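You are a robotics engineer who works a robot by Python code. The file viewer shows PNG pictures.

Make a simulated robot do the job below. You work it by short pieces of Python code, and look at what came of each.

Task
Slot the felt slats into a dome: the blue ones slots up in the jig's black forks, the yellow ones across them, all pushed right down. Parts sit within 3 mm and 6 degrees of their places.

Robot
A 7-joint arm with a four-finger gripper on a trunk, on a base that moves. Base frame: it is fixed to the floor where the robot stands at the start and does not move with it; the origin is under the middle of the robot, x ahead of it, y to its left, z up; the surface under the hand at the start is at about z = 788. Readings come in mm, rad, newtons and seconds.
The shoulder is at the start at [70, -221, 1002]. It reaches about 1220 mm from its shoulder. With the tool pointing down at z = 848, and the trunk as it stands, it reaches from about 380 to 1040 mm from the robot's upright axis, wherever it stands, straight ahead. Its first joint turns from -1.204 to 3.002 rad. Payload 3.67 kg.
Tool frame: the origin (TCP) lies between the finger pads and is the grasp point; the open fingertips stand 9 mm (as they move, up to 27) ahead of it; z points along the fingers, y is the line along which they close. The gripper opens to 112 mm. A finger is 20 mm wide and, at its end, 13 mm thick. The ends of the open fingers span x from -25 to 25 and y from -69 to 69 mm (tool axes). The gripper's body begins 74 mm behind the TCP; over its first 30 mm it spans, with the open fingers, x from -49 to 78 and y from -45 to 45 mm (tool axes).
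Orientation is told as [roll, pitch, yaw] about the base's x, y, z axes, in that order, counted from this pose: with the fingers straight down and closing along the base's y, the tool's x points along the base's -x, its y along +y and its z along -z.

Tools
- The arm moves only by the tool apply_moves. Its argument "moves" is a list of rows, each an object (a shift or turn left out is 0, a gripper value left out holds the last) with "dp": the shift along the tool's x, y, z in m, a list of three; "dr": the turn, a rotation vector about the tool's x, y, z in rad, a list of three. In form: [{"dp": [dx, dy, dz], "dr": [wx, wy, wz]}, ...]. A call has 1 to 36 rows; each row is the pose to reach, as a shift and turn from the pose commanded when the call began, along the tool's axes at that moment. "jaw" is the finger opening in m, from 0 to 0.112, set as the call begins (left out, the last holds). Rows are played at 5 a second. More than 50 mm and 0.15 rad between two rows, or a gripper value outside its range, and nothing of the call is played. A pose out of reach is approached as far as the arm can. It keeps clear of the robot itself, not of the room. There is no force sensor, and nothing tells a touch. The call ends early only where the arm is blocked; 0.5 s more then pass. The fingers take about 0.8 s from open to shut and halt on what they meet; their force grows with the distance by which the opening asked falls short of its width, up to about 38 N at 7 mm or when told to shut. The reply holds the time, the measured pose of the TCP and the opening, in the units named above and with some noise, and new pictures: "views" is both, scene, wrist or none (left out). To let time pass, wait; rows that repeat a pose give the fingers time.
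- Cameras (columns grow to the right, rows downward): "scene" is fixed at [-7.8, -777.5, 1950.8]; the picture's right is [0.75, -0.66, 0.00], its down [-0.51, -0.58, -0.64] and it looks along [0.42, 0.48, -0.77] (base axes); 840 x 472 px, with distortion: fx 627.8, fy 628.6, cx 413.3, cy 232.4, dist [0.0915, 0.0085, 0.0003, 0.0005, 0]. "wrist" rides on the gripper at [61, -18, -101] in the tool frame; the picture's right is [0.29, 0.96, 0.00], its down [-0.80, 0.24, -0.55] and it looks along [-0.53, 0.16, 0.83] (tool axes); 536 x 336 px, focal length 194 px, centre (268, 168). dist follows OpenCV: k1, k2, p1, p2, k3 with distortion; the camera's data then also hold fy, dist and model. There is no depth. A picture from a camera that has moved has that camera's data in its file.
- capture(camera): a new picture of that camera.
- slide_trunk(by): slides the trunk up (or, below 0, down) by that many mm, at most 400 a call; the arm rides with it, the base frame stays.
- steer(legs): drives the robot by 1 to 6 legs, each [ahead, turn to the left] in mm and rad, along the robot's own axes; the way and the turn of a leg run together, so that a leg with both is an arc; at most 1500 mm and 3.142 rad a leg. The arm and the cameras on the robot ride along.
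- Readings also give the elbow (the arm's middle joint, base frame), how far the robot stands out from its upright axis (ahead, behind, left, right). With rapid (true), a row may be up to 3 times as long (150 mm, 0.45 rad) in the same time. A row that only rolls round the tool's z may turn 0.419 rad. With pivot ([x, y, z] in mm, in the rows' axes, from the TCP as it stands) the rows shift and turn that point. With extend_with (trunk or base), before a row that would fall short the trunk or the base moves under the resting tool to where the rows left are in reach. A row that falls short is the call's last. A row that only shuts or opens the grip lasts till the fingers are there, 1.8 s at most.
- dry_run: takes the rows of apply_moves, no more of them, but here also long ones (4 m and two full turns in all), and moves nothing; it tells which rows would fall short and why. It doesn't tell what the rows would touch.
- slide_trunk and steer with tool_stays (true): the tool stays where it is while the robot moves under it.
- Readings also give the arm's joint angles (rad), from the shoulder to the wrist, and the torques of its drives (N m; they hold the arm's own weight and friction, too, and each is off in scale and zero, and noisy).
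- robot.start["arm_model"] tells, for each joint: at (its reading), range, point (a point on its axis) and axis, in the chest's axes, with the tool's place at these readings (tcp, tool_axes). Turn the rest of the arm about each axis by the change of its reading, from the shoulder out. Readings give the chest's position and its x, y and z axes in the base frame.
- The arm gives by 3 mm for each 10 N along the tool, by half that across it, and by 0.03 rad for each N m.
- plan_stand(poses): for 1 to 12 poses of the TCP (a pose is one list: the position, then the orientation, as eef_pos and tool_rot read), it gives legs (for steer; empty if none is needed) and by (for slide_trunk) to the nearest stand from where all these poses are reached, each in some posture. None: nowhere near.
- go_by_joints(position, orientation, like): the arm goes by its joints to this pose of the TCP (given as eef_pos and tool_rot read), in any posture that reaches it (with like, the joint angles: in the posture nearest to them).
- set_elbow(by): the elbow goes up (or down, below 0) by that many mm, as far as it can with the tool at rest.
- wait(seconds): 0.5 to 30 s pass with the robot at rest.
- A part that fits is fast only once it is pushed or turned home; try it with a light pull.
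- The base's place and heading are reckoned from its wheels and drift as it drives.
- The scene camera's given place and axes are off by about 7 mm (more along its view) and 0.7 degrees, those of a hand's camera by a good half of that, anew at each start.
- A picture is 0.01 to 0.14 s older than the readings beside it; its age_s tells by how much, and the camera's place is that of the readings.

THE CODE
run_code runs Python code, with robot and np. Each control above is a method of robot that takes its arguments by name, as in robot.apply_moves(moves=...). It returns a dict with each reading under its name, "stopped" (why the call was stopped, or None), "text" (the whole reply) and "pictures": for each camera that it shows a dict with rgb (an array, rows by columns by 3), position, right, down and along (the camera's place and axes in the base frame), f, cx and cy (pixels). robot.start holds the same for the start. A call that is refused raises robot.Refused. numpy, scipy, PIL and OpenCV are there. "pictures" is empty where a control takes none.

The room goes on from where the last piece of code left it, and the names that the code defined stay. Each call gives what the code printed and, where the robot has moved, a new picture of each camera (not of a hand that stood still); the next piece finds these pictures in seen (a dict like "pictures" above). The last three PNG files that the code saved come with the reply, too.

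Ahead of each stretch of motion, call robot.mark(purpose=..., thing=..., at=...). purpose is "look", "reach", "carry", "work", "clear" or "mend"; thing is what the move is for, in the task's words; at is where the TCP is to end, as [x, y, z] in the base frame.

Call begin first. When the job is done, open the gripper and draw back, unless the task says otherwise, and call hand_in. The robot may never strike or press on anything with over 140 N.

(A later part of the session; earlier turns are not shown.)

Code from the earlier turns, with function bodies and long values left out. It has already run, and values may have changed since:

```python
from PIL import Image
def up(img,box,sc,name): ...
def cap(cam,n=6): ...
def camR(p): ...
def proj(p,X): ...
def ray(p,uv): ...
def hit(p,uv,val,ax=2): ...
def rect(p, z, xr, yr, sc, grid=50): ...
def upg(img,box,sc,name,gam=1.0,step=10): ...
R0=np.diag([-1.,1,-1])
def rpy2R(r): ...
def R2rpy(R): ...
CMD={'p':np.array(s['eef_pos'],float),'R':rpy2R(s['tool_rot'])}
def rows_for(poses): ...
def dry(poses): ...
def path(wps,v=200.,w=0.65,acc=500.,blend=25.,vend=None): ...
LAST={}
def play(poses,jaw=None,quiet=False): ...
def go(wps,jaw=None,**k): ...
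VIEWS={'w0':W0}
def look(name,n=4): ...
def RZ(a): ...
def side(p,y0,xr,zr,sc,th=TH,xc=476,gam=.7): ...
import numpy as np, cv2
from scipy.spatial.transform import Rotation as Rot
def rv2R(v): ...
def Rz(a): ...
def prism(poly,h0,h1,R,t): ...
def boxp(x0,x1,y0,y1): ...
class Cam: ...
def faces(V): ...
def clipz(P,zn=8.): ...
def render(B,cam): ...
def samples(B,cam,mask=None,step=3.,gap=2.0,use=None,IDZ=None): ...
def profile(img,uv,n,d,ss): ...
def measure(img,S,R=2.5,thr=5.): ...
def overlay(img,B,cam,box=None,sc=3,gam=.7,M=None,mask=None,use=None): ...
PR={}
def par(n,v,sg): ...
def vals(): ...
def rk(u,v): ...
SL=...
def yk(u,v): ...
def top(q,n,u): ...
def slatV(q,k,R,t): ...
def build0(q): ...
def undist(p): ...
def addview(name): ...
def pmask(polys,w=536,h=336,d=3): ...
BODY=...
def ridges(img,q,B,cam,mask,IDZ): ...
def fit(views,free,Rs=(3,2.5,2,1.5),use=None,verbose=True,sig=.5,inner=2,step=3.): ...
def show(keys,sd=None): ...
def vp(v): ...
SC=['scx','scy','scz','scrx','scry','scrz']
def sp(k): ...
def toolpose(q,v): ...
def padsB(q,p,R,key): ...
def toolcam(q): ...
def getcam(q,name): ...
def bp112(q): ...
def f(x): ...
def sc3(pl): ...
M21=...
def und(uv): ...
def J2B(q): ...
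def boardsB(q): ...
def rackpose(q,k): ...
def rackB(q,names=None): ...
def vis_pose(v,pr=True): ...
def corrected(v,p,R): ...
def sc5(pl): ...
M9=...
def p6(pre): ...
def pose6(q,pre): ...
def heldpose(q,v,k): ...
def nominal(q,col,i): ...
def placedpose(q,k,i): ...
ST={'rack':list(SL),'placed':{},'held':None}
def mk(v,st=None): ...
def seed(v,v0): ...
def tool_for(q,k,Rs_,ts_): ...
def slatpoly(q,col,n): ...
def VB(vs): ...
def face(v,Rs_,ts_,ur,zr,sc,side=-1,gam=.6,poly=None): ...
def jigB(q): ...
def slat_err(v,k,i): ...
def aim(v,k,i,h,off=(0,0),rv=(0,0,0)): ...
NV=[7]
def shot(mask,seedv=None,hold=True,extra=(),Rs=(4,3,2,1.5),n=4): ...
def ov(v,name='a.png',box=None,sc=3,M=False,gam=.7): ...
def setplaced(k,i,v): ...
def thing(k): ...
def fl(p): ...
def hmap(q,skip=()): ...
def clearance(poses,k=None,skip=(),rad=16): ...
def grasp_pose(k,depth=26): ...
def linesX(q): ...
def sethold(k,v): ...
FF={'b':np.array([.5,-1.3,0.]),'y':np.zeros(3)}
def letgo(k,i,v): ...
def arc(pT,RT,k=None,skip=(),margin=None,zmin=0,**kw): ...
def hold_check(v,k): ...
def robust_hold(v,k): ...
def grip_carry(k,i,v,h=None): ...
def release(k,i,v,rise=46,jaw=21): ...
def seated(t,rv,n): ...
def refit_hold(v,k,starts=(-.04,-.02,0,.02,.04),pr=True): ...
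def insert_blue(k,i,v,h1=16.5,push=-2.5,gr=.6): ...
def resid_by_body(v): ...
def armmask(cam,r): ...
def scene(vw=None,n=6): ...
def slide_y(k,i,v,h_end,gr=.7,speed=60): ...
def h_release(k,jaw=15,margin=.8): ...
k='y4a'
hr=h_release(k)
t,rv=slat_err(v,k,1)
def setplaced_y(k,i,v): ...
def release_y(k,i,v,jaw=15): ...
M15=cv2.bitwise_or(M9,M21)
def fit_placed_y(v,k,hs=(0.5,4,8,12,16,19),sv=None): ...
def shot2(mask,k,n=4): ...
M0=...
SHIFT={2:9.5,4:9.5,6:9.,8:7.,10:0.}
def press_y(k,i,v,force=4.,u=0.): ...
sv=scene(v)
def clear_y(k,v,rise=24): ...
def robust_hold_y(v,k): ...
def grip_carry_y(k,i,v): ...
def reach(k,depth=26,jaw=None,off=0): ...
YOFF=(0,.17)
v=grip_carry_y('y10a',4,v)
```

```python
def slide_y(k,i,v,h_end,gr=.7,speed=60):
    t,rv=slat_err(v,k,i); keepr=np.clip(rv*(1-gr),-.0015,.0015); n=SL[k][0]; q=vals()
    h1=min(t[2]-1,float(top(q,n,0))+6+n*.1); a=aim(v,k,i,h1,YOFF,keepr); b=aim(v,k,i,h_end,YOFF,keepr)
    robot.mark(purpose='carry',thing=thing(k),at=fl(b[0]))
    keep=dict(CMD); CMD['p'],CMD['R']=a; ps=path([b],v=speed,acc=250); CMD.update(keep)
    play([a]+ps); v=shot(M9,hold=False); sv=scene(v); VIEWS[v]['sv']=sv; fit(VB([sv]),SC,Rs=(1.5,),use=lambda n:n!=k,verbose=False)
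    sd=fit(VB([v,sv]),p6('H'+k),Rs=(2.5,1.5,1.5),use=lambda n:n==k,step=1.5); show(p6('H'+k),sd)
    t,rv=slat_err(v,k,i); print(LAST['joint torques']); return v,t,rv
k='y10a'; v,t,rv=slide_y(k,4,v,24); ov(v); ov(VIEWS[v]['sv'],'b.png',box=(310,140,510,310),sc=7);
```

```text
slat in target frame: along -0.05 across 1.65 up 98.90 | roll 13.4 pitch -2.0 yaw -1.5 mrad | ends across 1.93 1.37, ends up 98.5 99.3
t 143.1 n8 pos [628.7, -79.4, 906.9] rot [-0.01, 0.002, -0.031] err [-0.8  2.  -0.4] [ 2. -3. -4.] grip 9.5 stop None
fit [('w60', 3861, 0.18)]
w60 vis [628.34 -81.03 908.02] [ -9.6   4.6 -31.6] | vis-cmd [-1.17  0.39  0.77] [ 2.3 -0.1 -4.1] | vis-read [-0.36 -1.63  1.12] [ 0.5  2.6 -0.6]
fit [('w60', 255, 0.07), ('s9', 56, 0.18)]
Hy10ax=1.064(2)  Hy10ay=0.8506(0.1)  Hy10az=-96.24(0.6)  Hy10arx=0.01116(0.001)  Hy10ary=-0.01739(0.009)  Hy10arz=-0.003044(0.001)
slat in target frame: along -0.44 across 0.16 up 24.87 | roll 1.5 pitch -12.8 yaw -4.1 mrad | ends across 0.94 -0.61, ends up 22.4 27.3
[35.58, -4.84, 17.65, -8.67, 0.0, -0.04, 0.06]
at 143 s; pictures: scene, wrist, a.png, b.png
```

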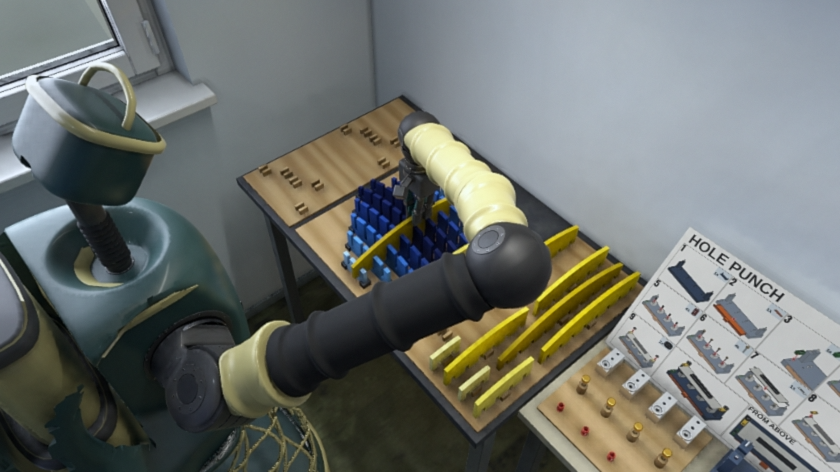

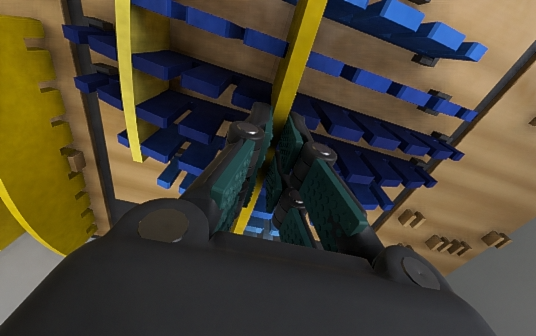

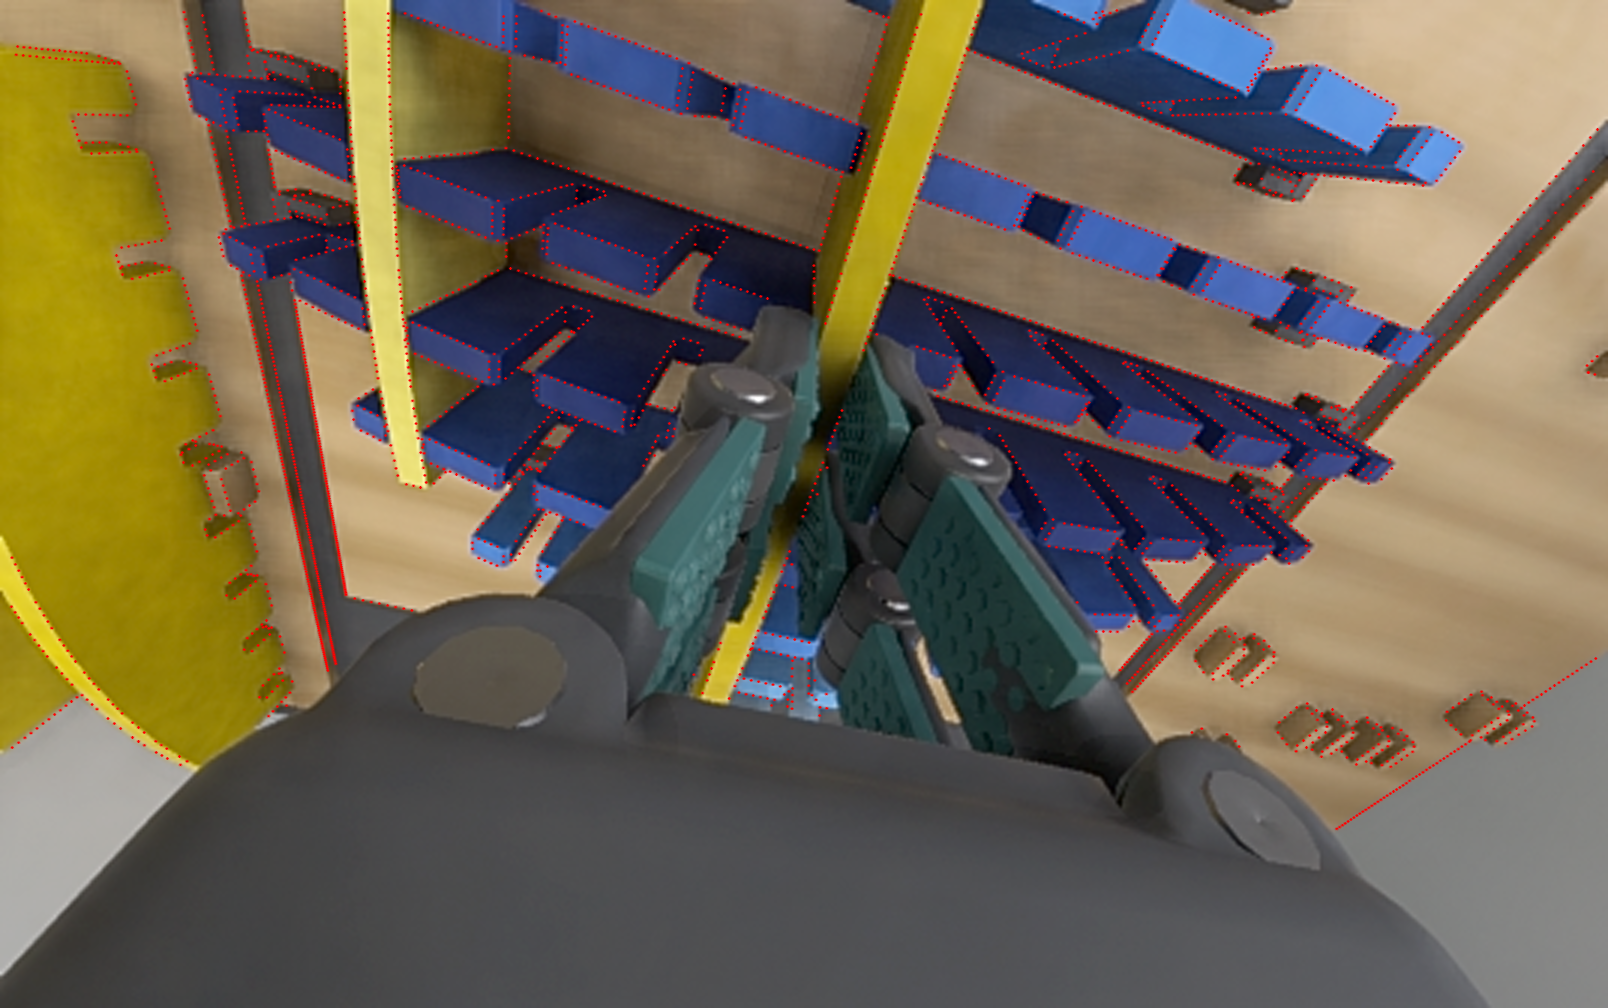

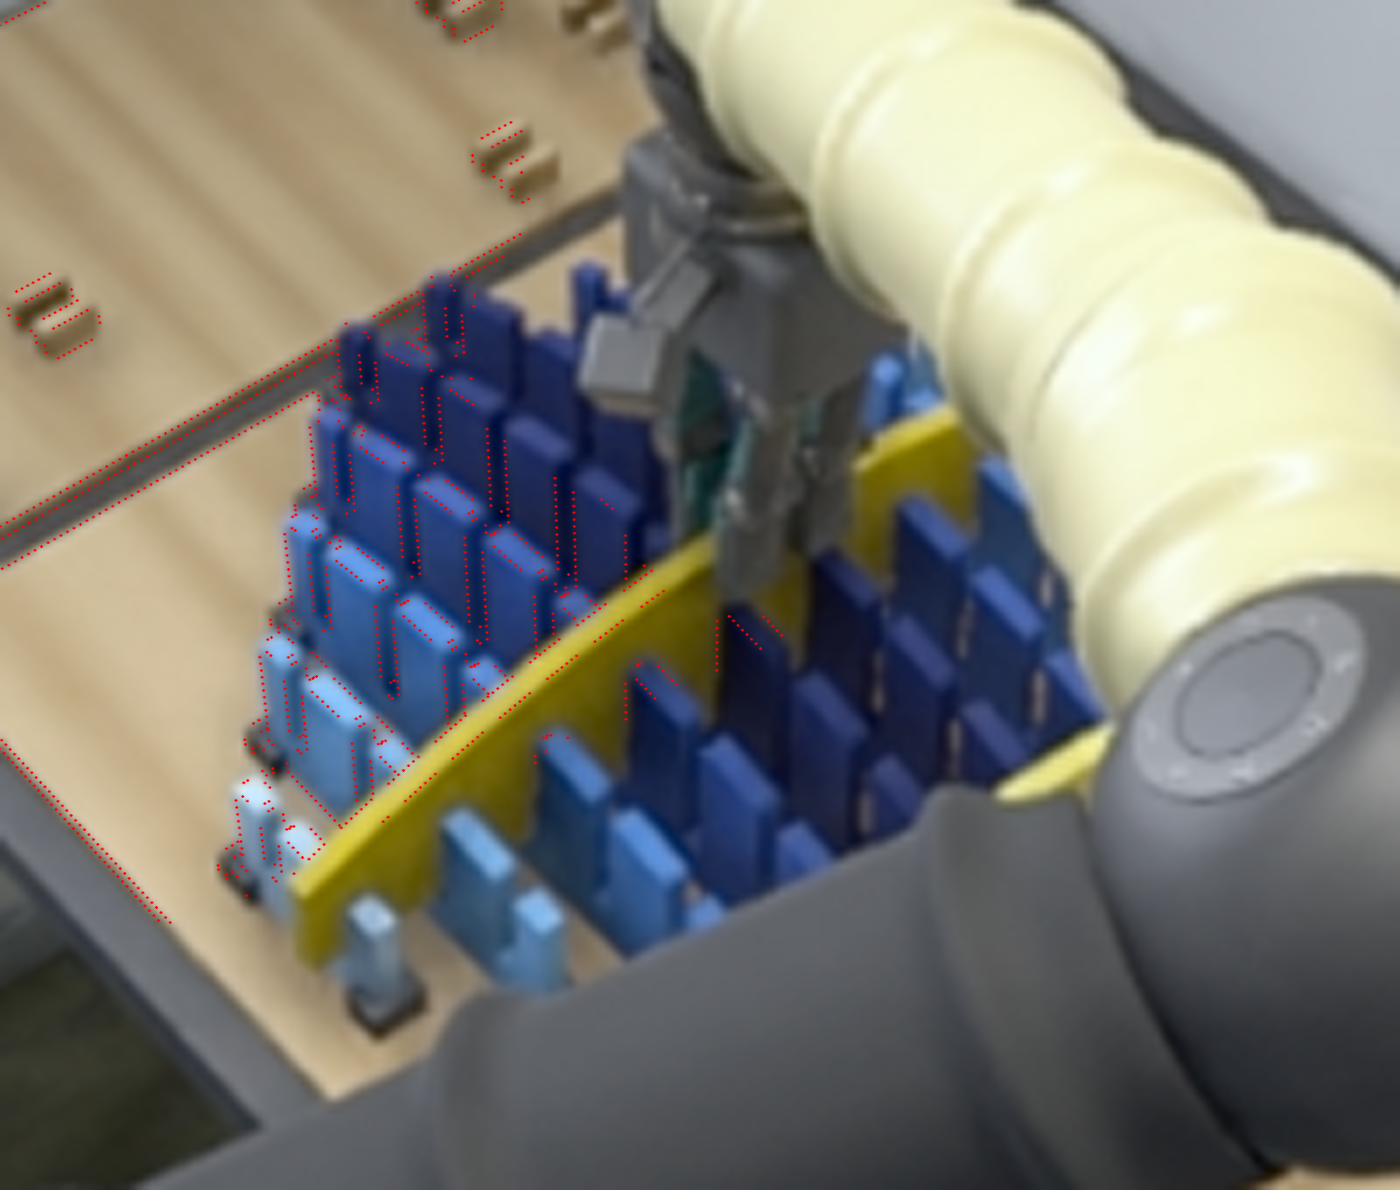

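```python
def armmask(cam,r):
    m=np.zeros((472,840),np.uint8); tcp=np.array(r['eef_pos']); R=rpy2R(r['tool_rot']); wr=tcp-R[:,2]*221; el=np.array(r['elbow']); sh=np.array([70,-221,1002.])
    segs=[(sh,el,66,62),(el,el,68,68),(el,wr,62,47),(wr,tcp-R[:,2]*100,52,56),(tcp-R[:,2]*90,tcp-R[:,2]*20,48,34),(tcp-R[:,2]*20,tcp+R[:,2]*10,34,28),(tcp+R@[61,-18,-110],tcp+R@[70,-18,-120],28,28)]
    for a,b,r0,r1 in segs:
        for t in np.linspace(0,1,30):
            X=a+(b-a)*t; c=cam.c(X); u=cam.p(X); cv2.circle(m,(int(u[0]),int(u[1])),int((r0+(r1-r0)*t)*cam.f/c[2]+2),1,-1)
    return m
sv=VIEWS[v]['sv']; m=armmask(getcam(vals(),sv),LAST); im=np.clip(VIEWS[sv]['img'],0,255).astype(np.uint8).copy()
cs,_=cv2.findContours(m,cv2.RETR_LIST,cv2.CHAIN_APPROX_NONE); cv2.drawContours(im,cs,-1,(255,0,0),1)
Image.fromarray(cv2.resize(im[60:450,170:620],None,fx=3,fy=3)).save('a.png')
```

```text
at 143 s; pictures: a.png
```

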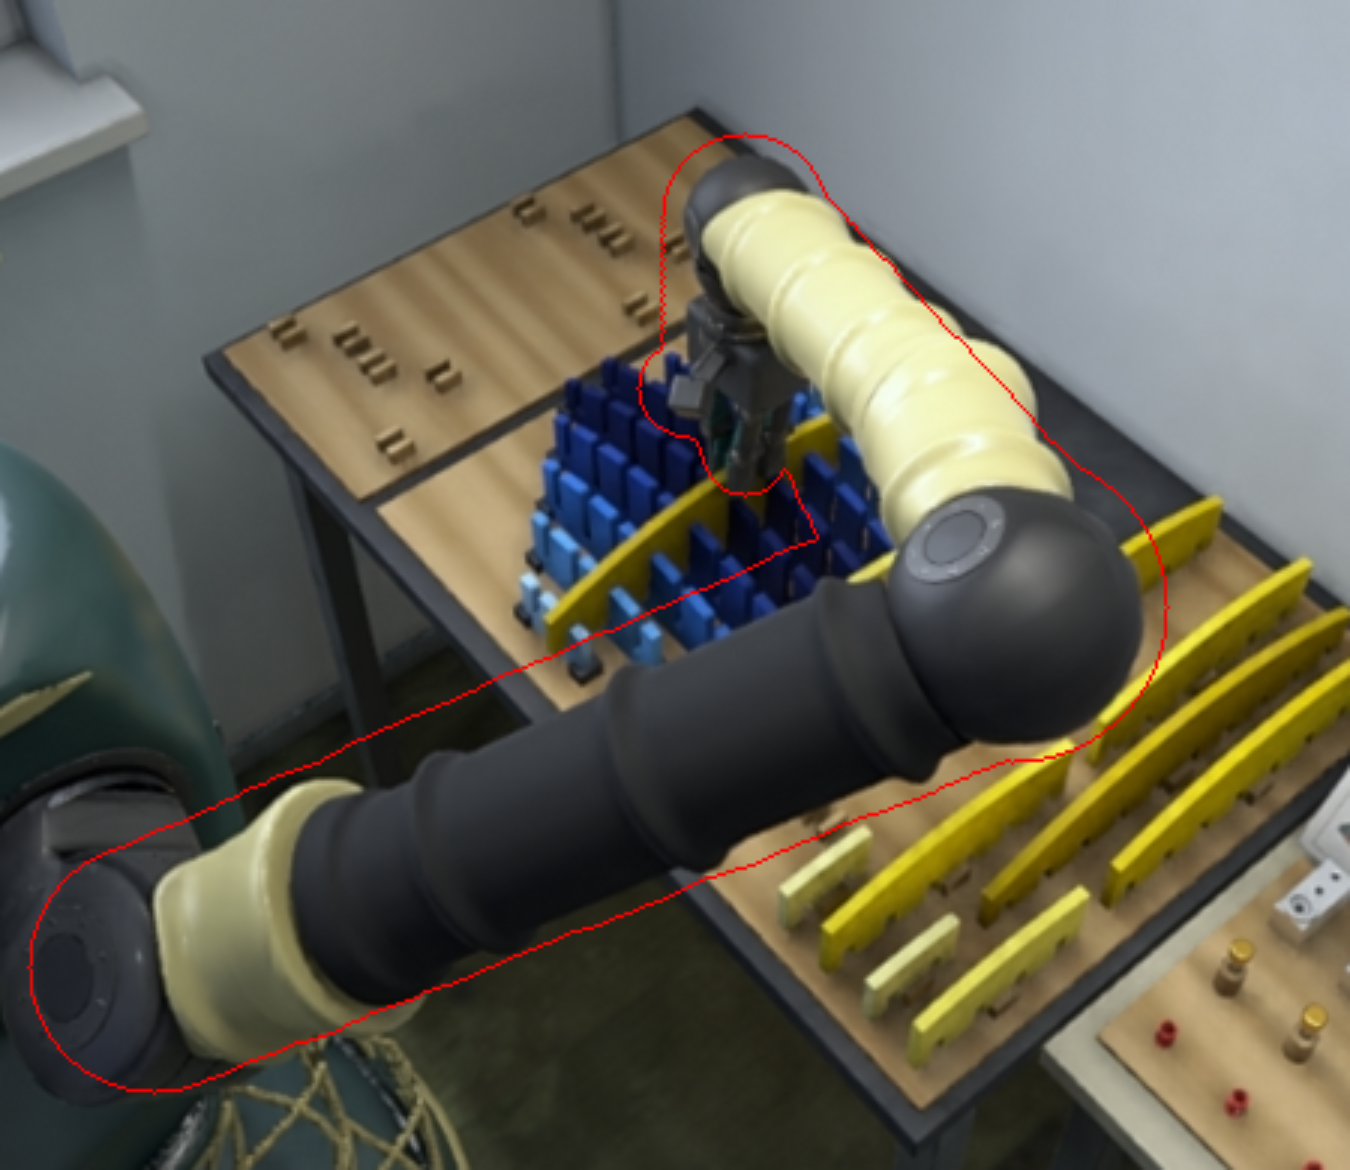

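```python
AM=robot.start['arm_model']
def fk(r):
    P=np.array(AM['point'],float); A=np.array(AM['axis'],float); dq=np.array(r['joint angles'])-AM['at']
    for j in range(7):
        R=rv2R(A[j]/np.linalg.norm(A[j])*dq[j]); P[j+1:]=(P[j+1:]-P[j])@R.T+P[j]; A[j+1:]=A[j+1:]@R.T
    return P+np.array(r['chest position']),A
def armmask(cam,r):
    m=np.zeros((472,840),np.uint8); tcp=np.array(r['eef_pos']); R=rpy2R(r['tool_rot']); P,A=fk(r); wr=P[5]
    segs=[(P[1],P[1]+A[2]*200,75,58),(P[1]+A[2]*200,P[1]+A[2]*470,56,54),(P[3],P[3],62,62),(P[3],P[4],56,54),(P[4],wr,52,38),(wr,tcp-R[:,2]*100,42,50),(tcp-R[:,2]*90,tcp-R[:,2]*20,44,32),(tcp-R[:,2]*20,tcp+R[:,2]*12,32,26),(tcp+R@[61,-18,-110],tcp+R@[70,-18,-120],24,24)]
    for a,b,r0,r1 in segs:
        for t in np.linspace(0,1,30):
            X=a+(b-a)*t; c=cam.c(X); u=cam.p(X); cv2.circle(m,(int(u[0]),int(u[1])),int((r0+(r1-r0)*t)*cam.f/c[2]+2),1,-1)
    return m
m=armmask(getcam(vals(),sv),LAST); VIEWS[sv]['mask']=m; im=np.clip(VIEWS[sv]['img'],0,255).astype(np.uint8).copy()
cs,_=cv2.findContours(m,cv2.RETR_LIST,cv2.CHAIN_APPROX_NONE); cv2.drawContours(im,cs,-1,(255,0,0),1)
Image.fromarray(cv2.resize(im[60:450,170:620],None,fx=3,fy=3)).save('a.png')
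fit(VB([sv]),SC,Rs=(1.5,1.5),use=lambda n:n!=k)
sd=fit(VB([v,sv]),p6('H'+k),Rs=(2.5,1.5,1.5),use=lambda n:n==k,step=1.5); show(p6('H'+k),sd); slat_err(v,k,4)
ov(sv,'b.png',box=(310,140,510,310),sc=7,M=True);
```

```text
fit [('s9', 1055, 0.16)]
fit [('w60', 252, 0.07), ('s9', 94, 0.19)]
Hy10ax=1.789(0.4)  Hy10ay=0.8836(0.1)  Hy10az=-96.57(0.5)  Hy10arx=0.01091(0.001)  Hy10ary=-0.01159(0.005)  Hy10arz=-0.002517(0.001)
slat in target frame: along 0.29 across 0.19 up 24.54 | roll 1.3 pitch -7.0 yaw -3.6 mrad | ends across 0.88 -0.49, ends up 23.2 25.9
at 143 s; pictures: a.png, b.png
```

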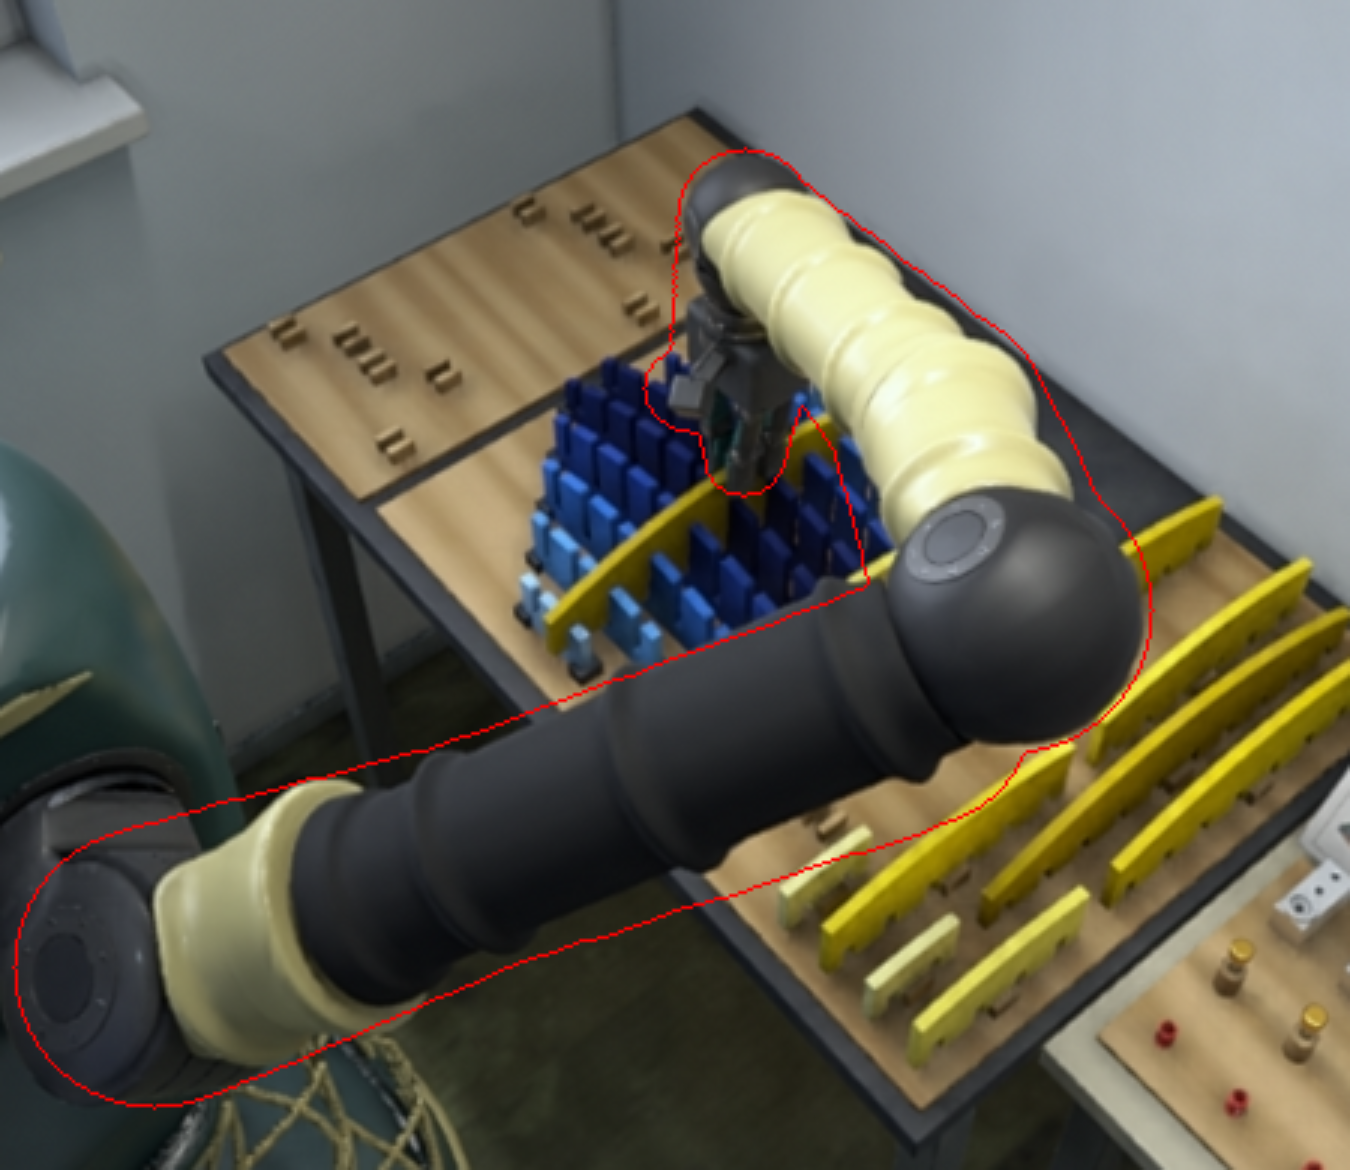

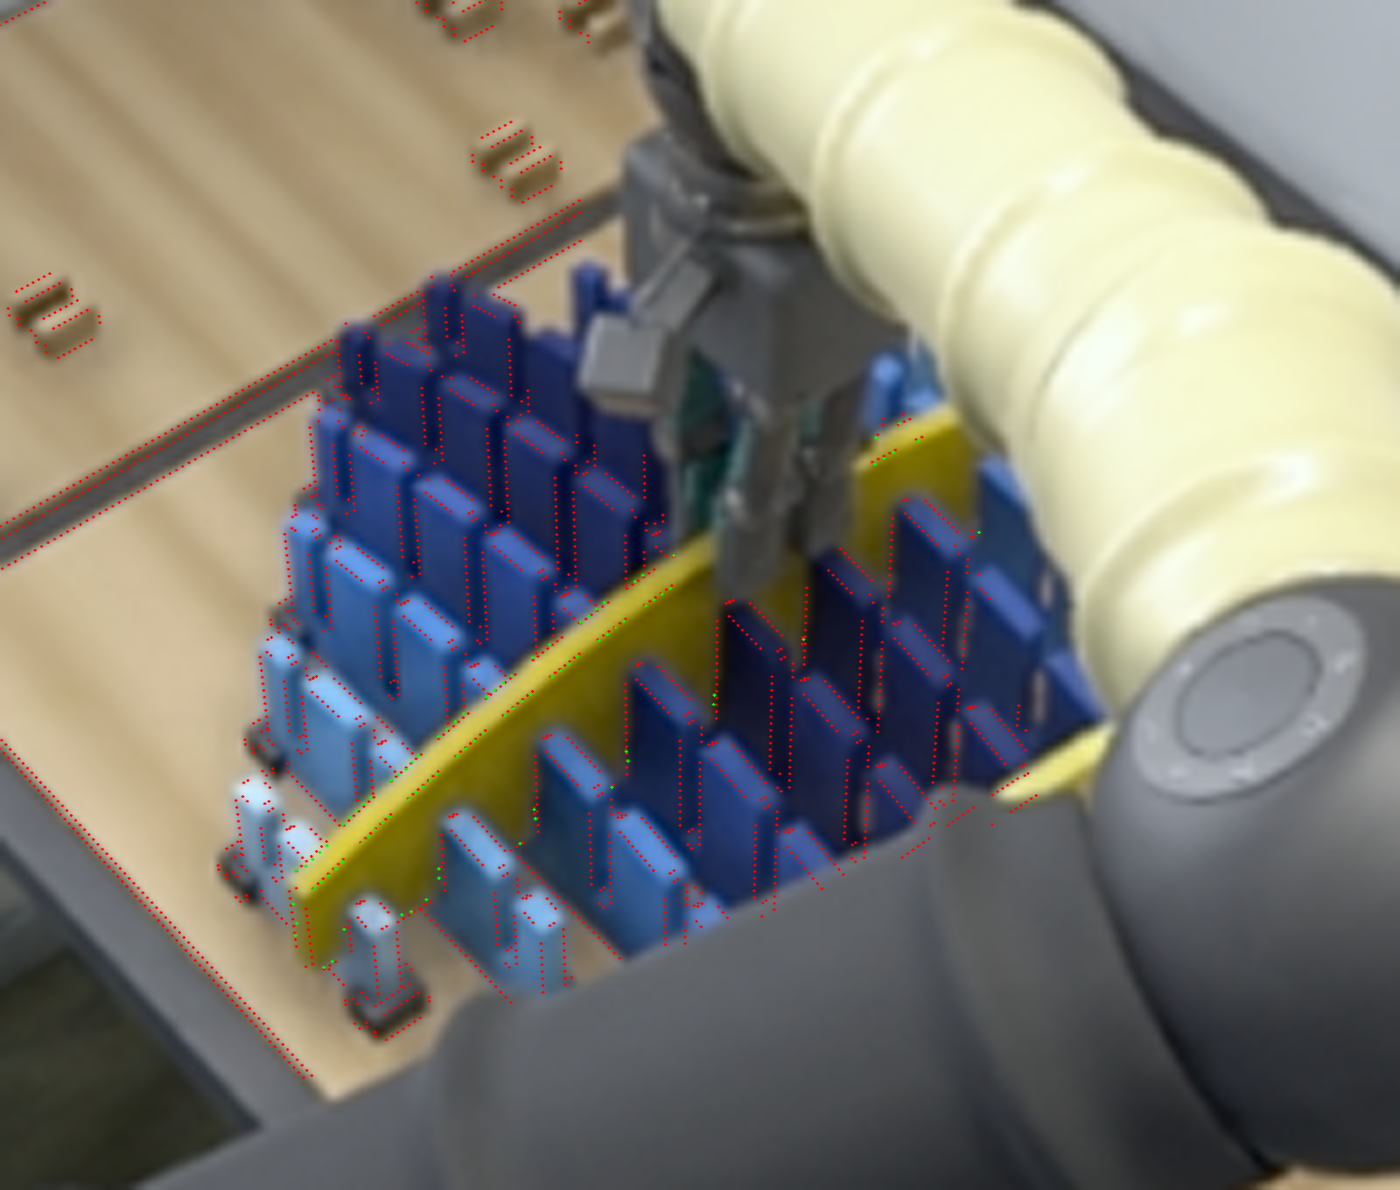

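```python
PR['Hy10ax'][0]=1.3; PR['Hy10ary'][0]=-.007
hr=h_release(k); t,rv=slat_err(v,k,4); print(hr)
r=go([aim(v,k,4,hr,YOFF,np.clip(rv*.5,-.0015,.0015))],v=30)
v=shot(M9,hold=False); slat_err(v,k,4); print(LAST['joint torques'])
def open_y(k,i,v,jaw=15):
    setplaced_y(k,i,v); robot.mark(purpose='clear',thing=thing(k),at=fl(CMD['p']))
    pv,Rv=toolpose(vals(),v); p0=CMD['p'].copy(); p0[2]=max(p0[2],pv[2]-.8)
    play([(p0,CMD['R'])]*(1 if p0[2]==CMD['p'][2] else 2),jaw=jaw)
    v=shot2(M15,k); sv=scene(v); VIEWS[v]['sv']=sv; fit(VB([sv]),SC,Rs=(1.5,),use=lambda n:n!=k,verbose=False); z,ry=fit_placed_y(v,k,sv=sv,hs=(.5,5,10,14,18)); return v,z,ry
v,z,ry=open_y(k,4,v); ov(v); ov(VIEWS[v]['sv'],'b.png',box=(310,140,510,310),sc=7);
```

```text
slat in target frame: along -0.20 across 0.19 up 24.55 | roll 1.3 pitch -2.4 yaw -3.6 mrad | ends across 0.88 -0.49, ends up 24.1 25.0
16.277874867276665
t 144.0 n2 pos [630.9, -81.4, 899.3] rot [-0.009, 0.003, -0.023] err [ 1.1 -0.   0.3] [ 3. -3.  2.] grip 9.5 stop None
fit [('w61', 3892, 0.21)]
w61 vis [628.67 -81.4  899.52] [ -9.9   4.6 -28.8] | vis-cmd [-1.16 -0.01  0.53] [ 2.5 -1.2 -3.5] | vis-read [-2.23  0.    0.22] [-0.9  1.6 -5.8]
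slat in target frame: along 0.14 across -0.20 up 16.04 | roll 1.0 pitch -2.4 yaw -0.9 mrad | ends across -0.03 -0.36, ends up 15.6 16.5
[35.3, -4.21, 17.37, -8.67, -0.01, -0.11, 0.01]
slat in target frame: along 0.14 across -0.20 up 16.04 | roll 1.0 pitch -2.4 yaw -0.9 mrad | ends across -0.03 -0.36, ends up 15.6 16.5
t 144.7 n1 pos [629.9, -79.7, 900.4] rot [-0.007, 0.003, -0.025] err [0.1 1.7 1.4] [ 5. -3.  0.] grip 15.2 stop None
fit [('w62', 2402, 0.22)]
w62 vis [628.92 -81.05 899.75] [ -8.    5.6 -25.2] | vis-cmd [-0.9   0.34  0.77] [ 4.5 -0.3  0.2] | vis-read [-0.98 -1.35 -0.65] [-1.   2.7 -0.2]
  start 0.5 score 0.87 n 228 [-0.094  0.328  0.705 -0.001 -0.007  0.   ]
  start 5 score 0.87 n 229 [ 0.02   0.314  0.695 -0.002 -0.007  0.   ]
  start 10 score 0.87 n 229 [ 0.019  0.34   0.597 -0.002 -0.006  0.001]
  start 14 score 0.60 n 183 [-0.258 -0.616 11.863  0.005  0.053 -0.   ]
  start 18 score 0.75 n 148 [ 0.149 -0.793 17.074  0.007  0.015 -0.   ]
Qy10ax=0.0195(0.6)  Qy10ay=0.3139(0.1)  Qy10az=0.6952(0.6)  Qy10arx=-0.001643(0.001)  Qy10ary=-0.006672(0.006)  Qy10arz=0.0004129(0.001)
ends up -0.6 2.0
at 145 s; pictures: scene, wrist, a.png, b.png
```

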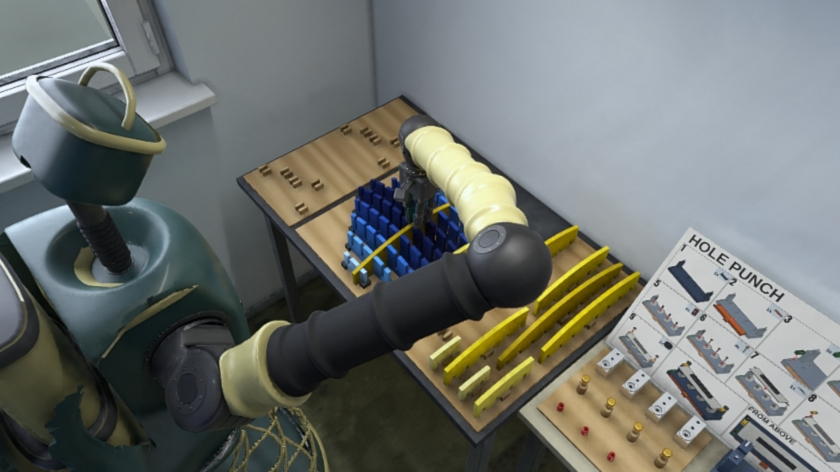

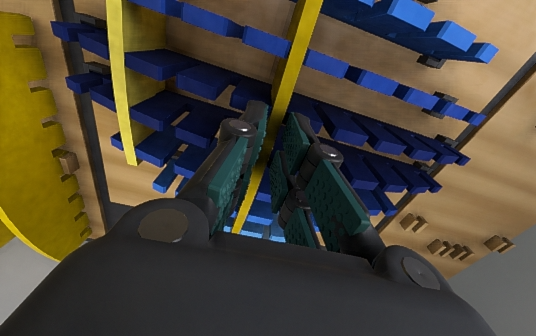

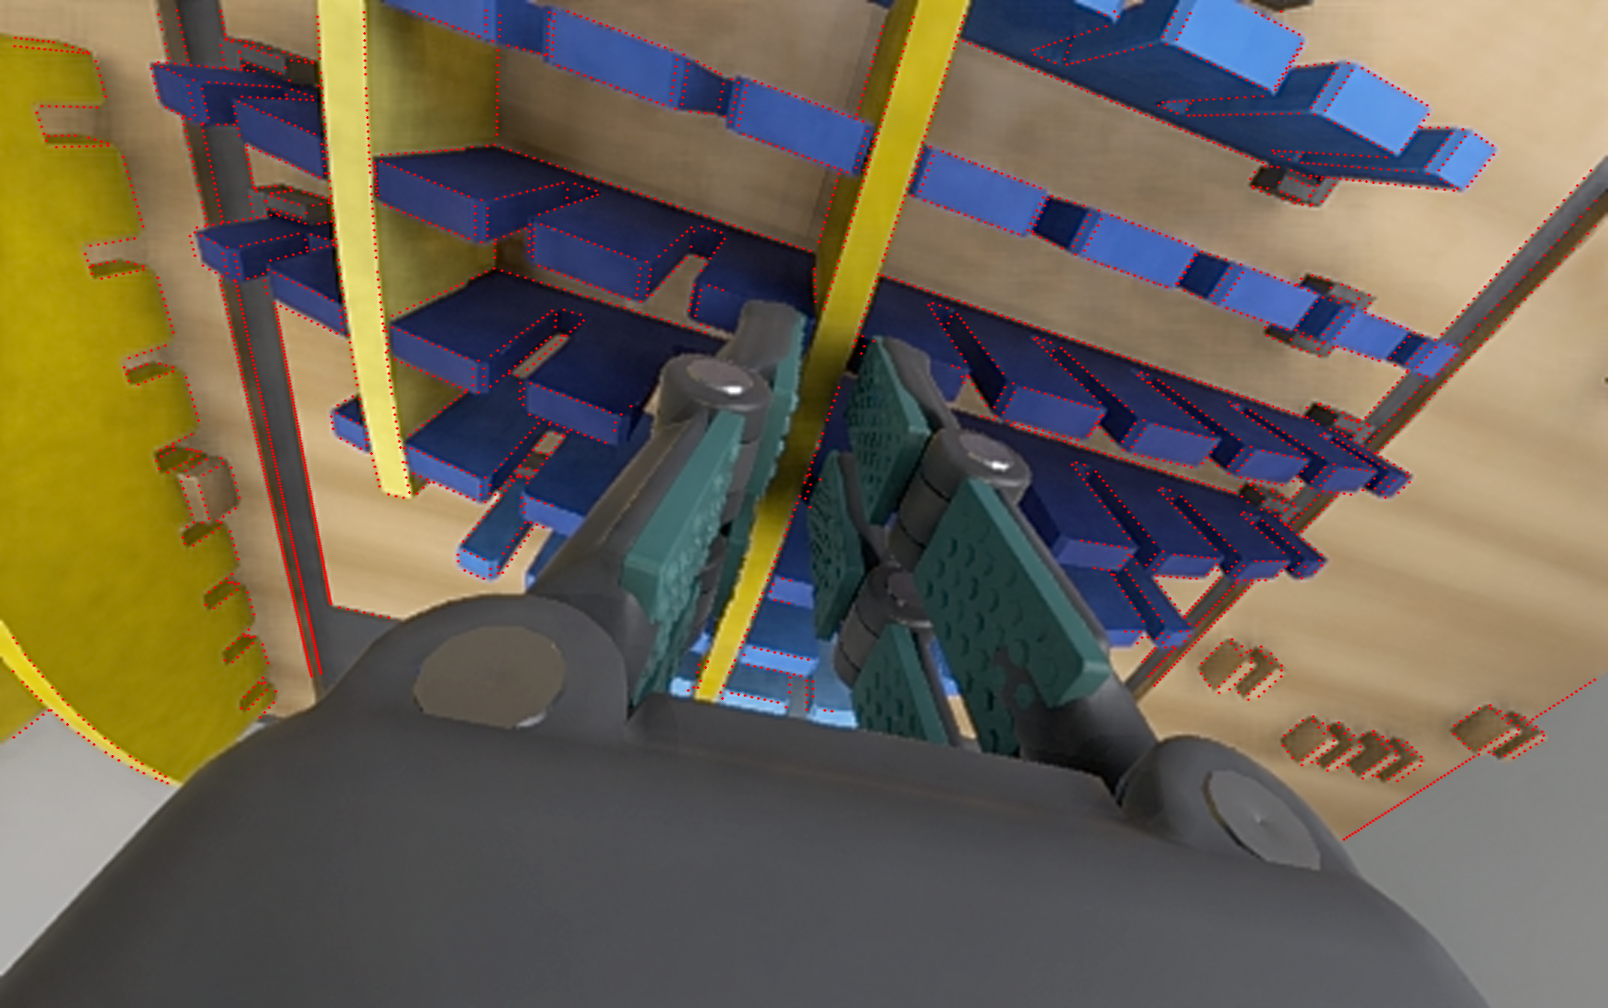

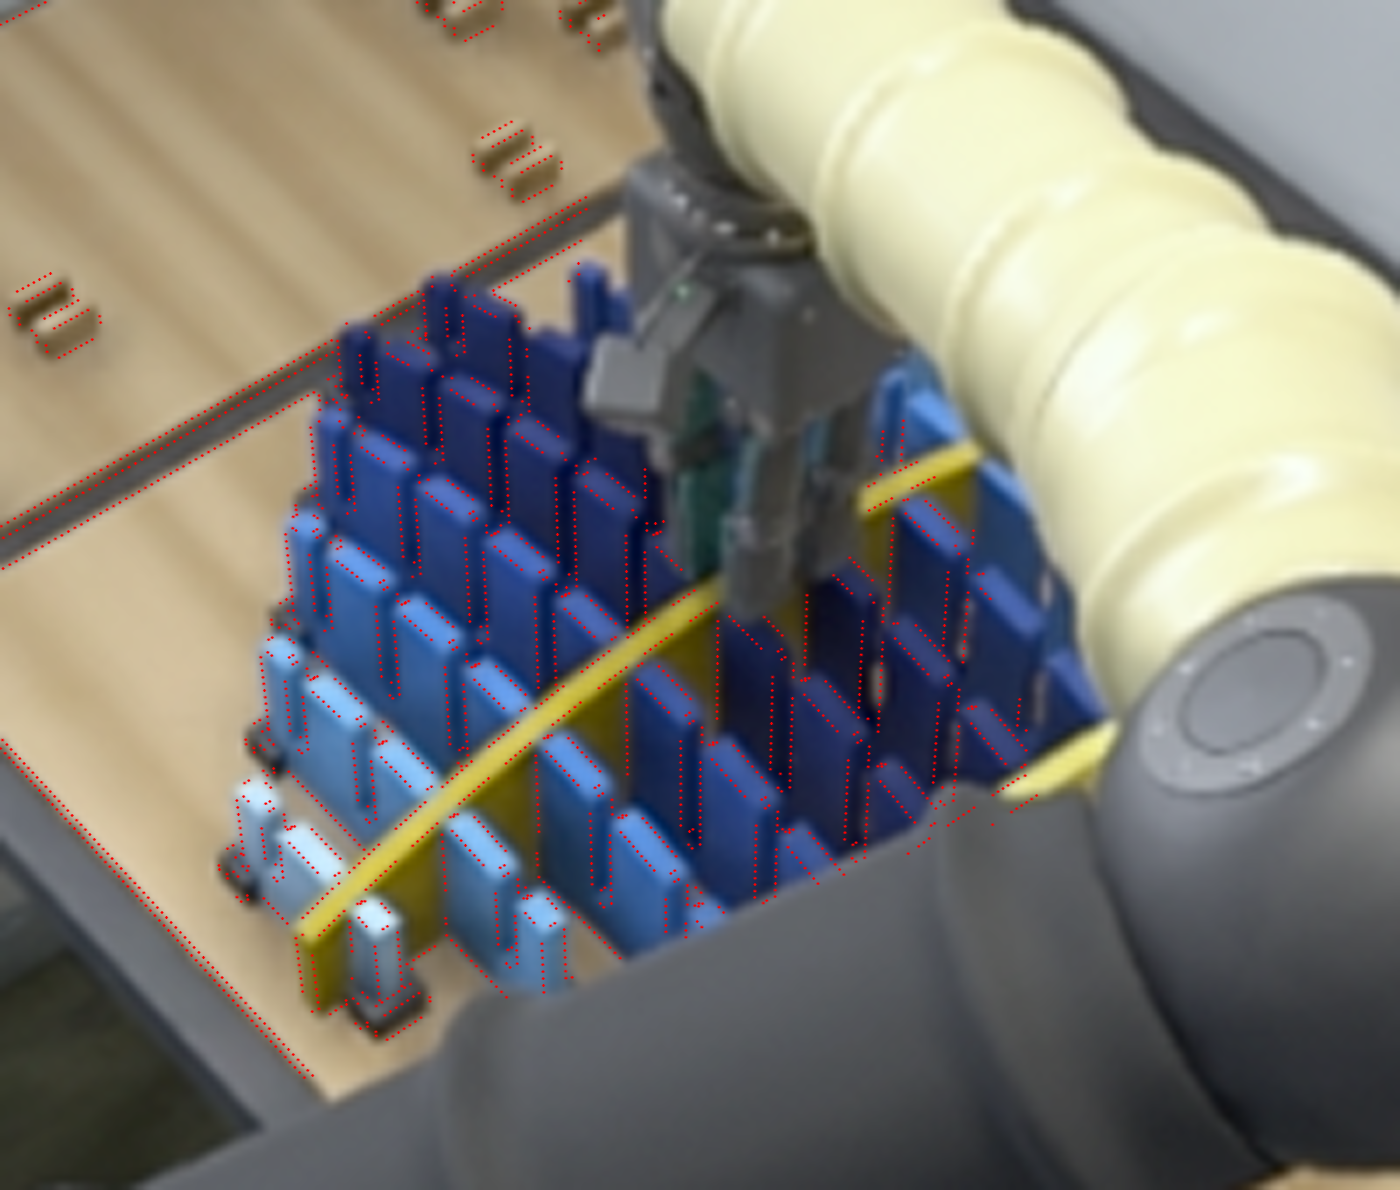

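```python
def press_y(k,i,v,force=4.,u=0.):
    q=vals(); n=SL[k][0]; Rn,tn=nominal(q,'y',i); s_=SHIFT[n]*(1 if i>4 else -1); zt=float(top(q,n,max(0,abs(u)-25) if abs(u)>25 else 5))+.45+25.4
    pv,Rv=toolpose(q,v); Rg=Rn@R0
    def P(z): return corrected(v,tn+Rn@[u,s_,z],Rg)[0],CMD['R']
    z0=pv[2]-tn[2]; robot.mark(purpose='work',thing=thing(k),at=fl(tn+Rn@[u,s_,zt]))
    a=P(z0-min(2,max(0,z0-zt-5))); keep=dict(CMD); CMD['p'],CMD['R']=a; ps=path([P(zt-force)],v=40,acc=250); CMD.update(keep)
    half=((CMD['p']+a[0])/2,CMD['R'])
    play(([half,a] if s_ else [a])+ps,jaw=0); v=shot2(M0,k); p,R=toolpose(vals(),v); d=Rn.T@(p-tn)
    print('TCP in slat frame',d.round(2),'-> tip above seated top %.2f'%(d[2]-zt),LAST['joint torques']); return v,d[2]-zt
v,dz=press_y(k,4,v); assert dz<1.5
v=clear_y(k,v)
v=reach('y10b',depth=14,jaw=21); assert abs(VIEWS[v]['e'][1])<2
v=grip_carry_y('y10b',5,v); ov(v); ov(VIEWS[v]['sv'],'b.png',box=(310,120,510,290),sc=7);
```

```text
t 145.9 n3 pos [631.6, -81.1, 896.7] rot [-0.01, 0.001, -0.025] err [1.3 0.5 4.4] [ 2. -5.  0.] grip 0.1 stop None
fit [('w63', 2468, 0.22)]
w63 vis [630.01 -81.37 897.74] [-10.6   4.4 -26.1] | vis-cmd [-0.28  0.26  5.39] [ 1.8 -1.5 -0.8] | vis-read [-1.59 -0.27  1.04] [-0.6  3.4 -1.1]
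TCP in slat frame [  0.63  -0.06 110.84] -> tip above seated top 0.62 [29.65, -7.53, 13.23, -4.78, 0.33, 0.13, 0.07]
t 147.0 n3 pos [630.9, -81.5, 922.3] rot [-0.011, 0.007, -0.025] err [0.6 0.1 0.6] [2. 1. 0.] grip 0.1 stop None
fit [('w64', 2294, 0.21)]
w64 vis [629.78 -81.77 922.52] [-10.3   8.5 -25.3] | vis-cmd [-0.51 -0.14  0.78] [2.3 2.7 0.1] | vis-read [-1.12 -0.27  0.22] [ 0.8  1.5 -0.3]
fit [('w64', 112, 0.07)]
Qy10ax=-0.01582  Qy10ay=0.2531  Qy10az=0.6945  Qy10arx=-0.001325  Qy10ary=0.0001597  Qy10arz=0.0005336
t 150.1 n14 pos [719.7, -440.3, 883.8] rot [-0.002, -0.001, -0.029] err [ 0.2  1.  -0.4] [-2. -1.  2.] grip 20.9 stop None
fit [('w65', 1711, 0.15)]
w65 vis [ 718.17 -441.09  883.44] [ -0.7   0.6 -28.1] | vis-cmd [-1.33  0.17 -0.74] [-0.7  0.6  2.9] | vis-read [-1.53 -0.79 -0.36] [1.4 1.6 0.9]
y10bx=101.04  y10by=-376.11  y10bth=-0.0003599
slat in hand frame [  1.4   -0.12 -96.46] [ 0.7 -0.6 -2.7] elbow [300.2, -660.3, 1174.0]
t 150.9 n1 pos [720.1, -442.2, 883.6] rot [-0.002, -0.001, -0.029] err [ 0.6 -0.9 -0.6] [-2. -1.  2.] grip 9.3 stop None
19 top 1002.0 every row is in reach
t 155.2 n19 pos [629.3, -42.0, 982.4] rot [-0.002, 0.001, -0.029] err [-0.4  1.1  0.6] [-2.  0. -1.] grip 0.0 stop None
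fit [('w66', 3284, 0.17)]
w66 vis [629.33 -42.11 981.96] [ -2.8   1.4 -28.6] | vis-cmd [-0.37  0.96  0.2 ] [-2.8  0.9 -0.1] | vis-read [ 0.03 -0.11 -0.44] [-0.8  0.4  0.4]
  start 0 score 0.356 n 84/67 [  0.9341   0.5802 -96.0269   0.0149   0.0109  -0.0006]
  start -0.015 score 0.391 n 96/67 [ -0.164    0.8742 -93.1853   0.0153  -0.0146   0.0061]
  start 0.015 score 0.409 n 108/63 [ -0.0879   0.5917 -96.3239   0.0198   0.0105  -0.0058]
  start -0.035 score 0.379 n 99/60 [  1.3624   0.7825 -92.8318   0.013   -0.0514   0.005 ]
  start 0.035 score 0.401 n 106/65 [ -0.4613   0.2017 -94.9302   0.0166   0.0507  -0.0063]
Hy10bx=-0.08785(0.6)  Hy10by=0.5917(0.2)  Hy10bz=-96.32(0.7)  Hy10brx=0.01976(0.002)  Hy10bry=0.01051(0.008)  Hy10brz=-0.005797(0.002)
prior [  1.398    0.     -96.4583   0.      -0.0006  -0.002 ]
slat in target frame: along -1.47 across 1.48 up 98.73 | roll 17.0 pitch 11.9 yaw -4.0 mrad | ends across 2.23 0.73, ends up 101.0 96.5
at 155 s; pictures: scene, wrist, a.png, b.png
```

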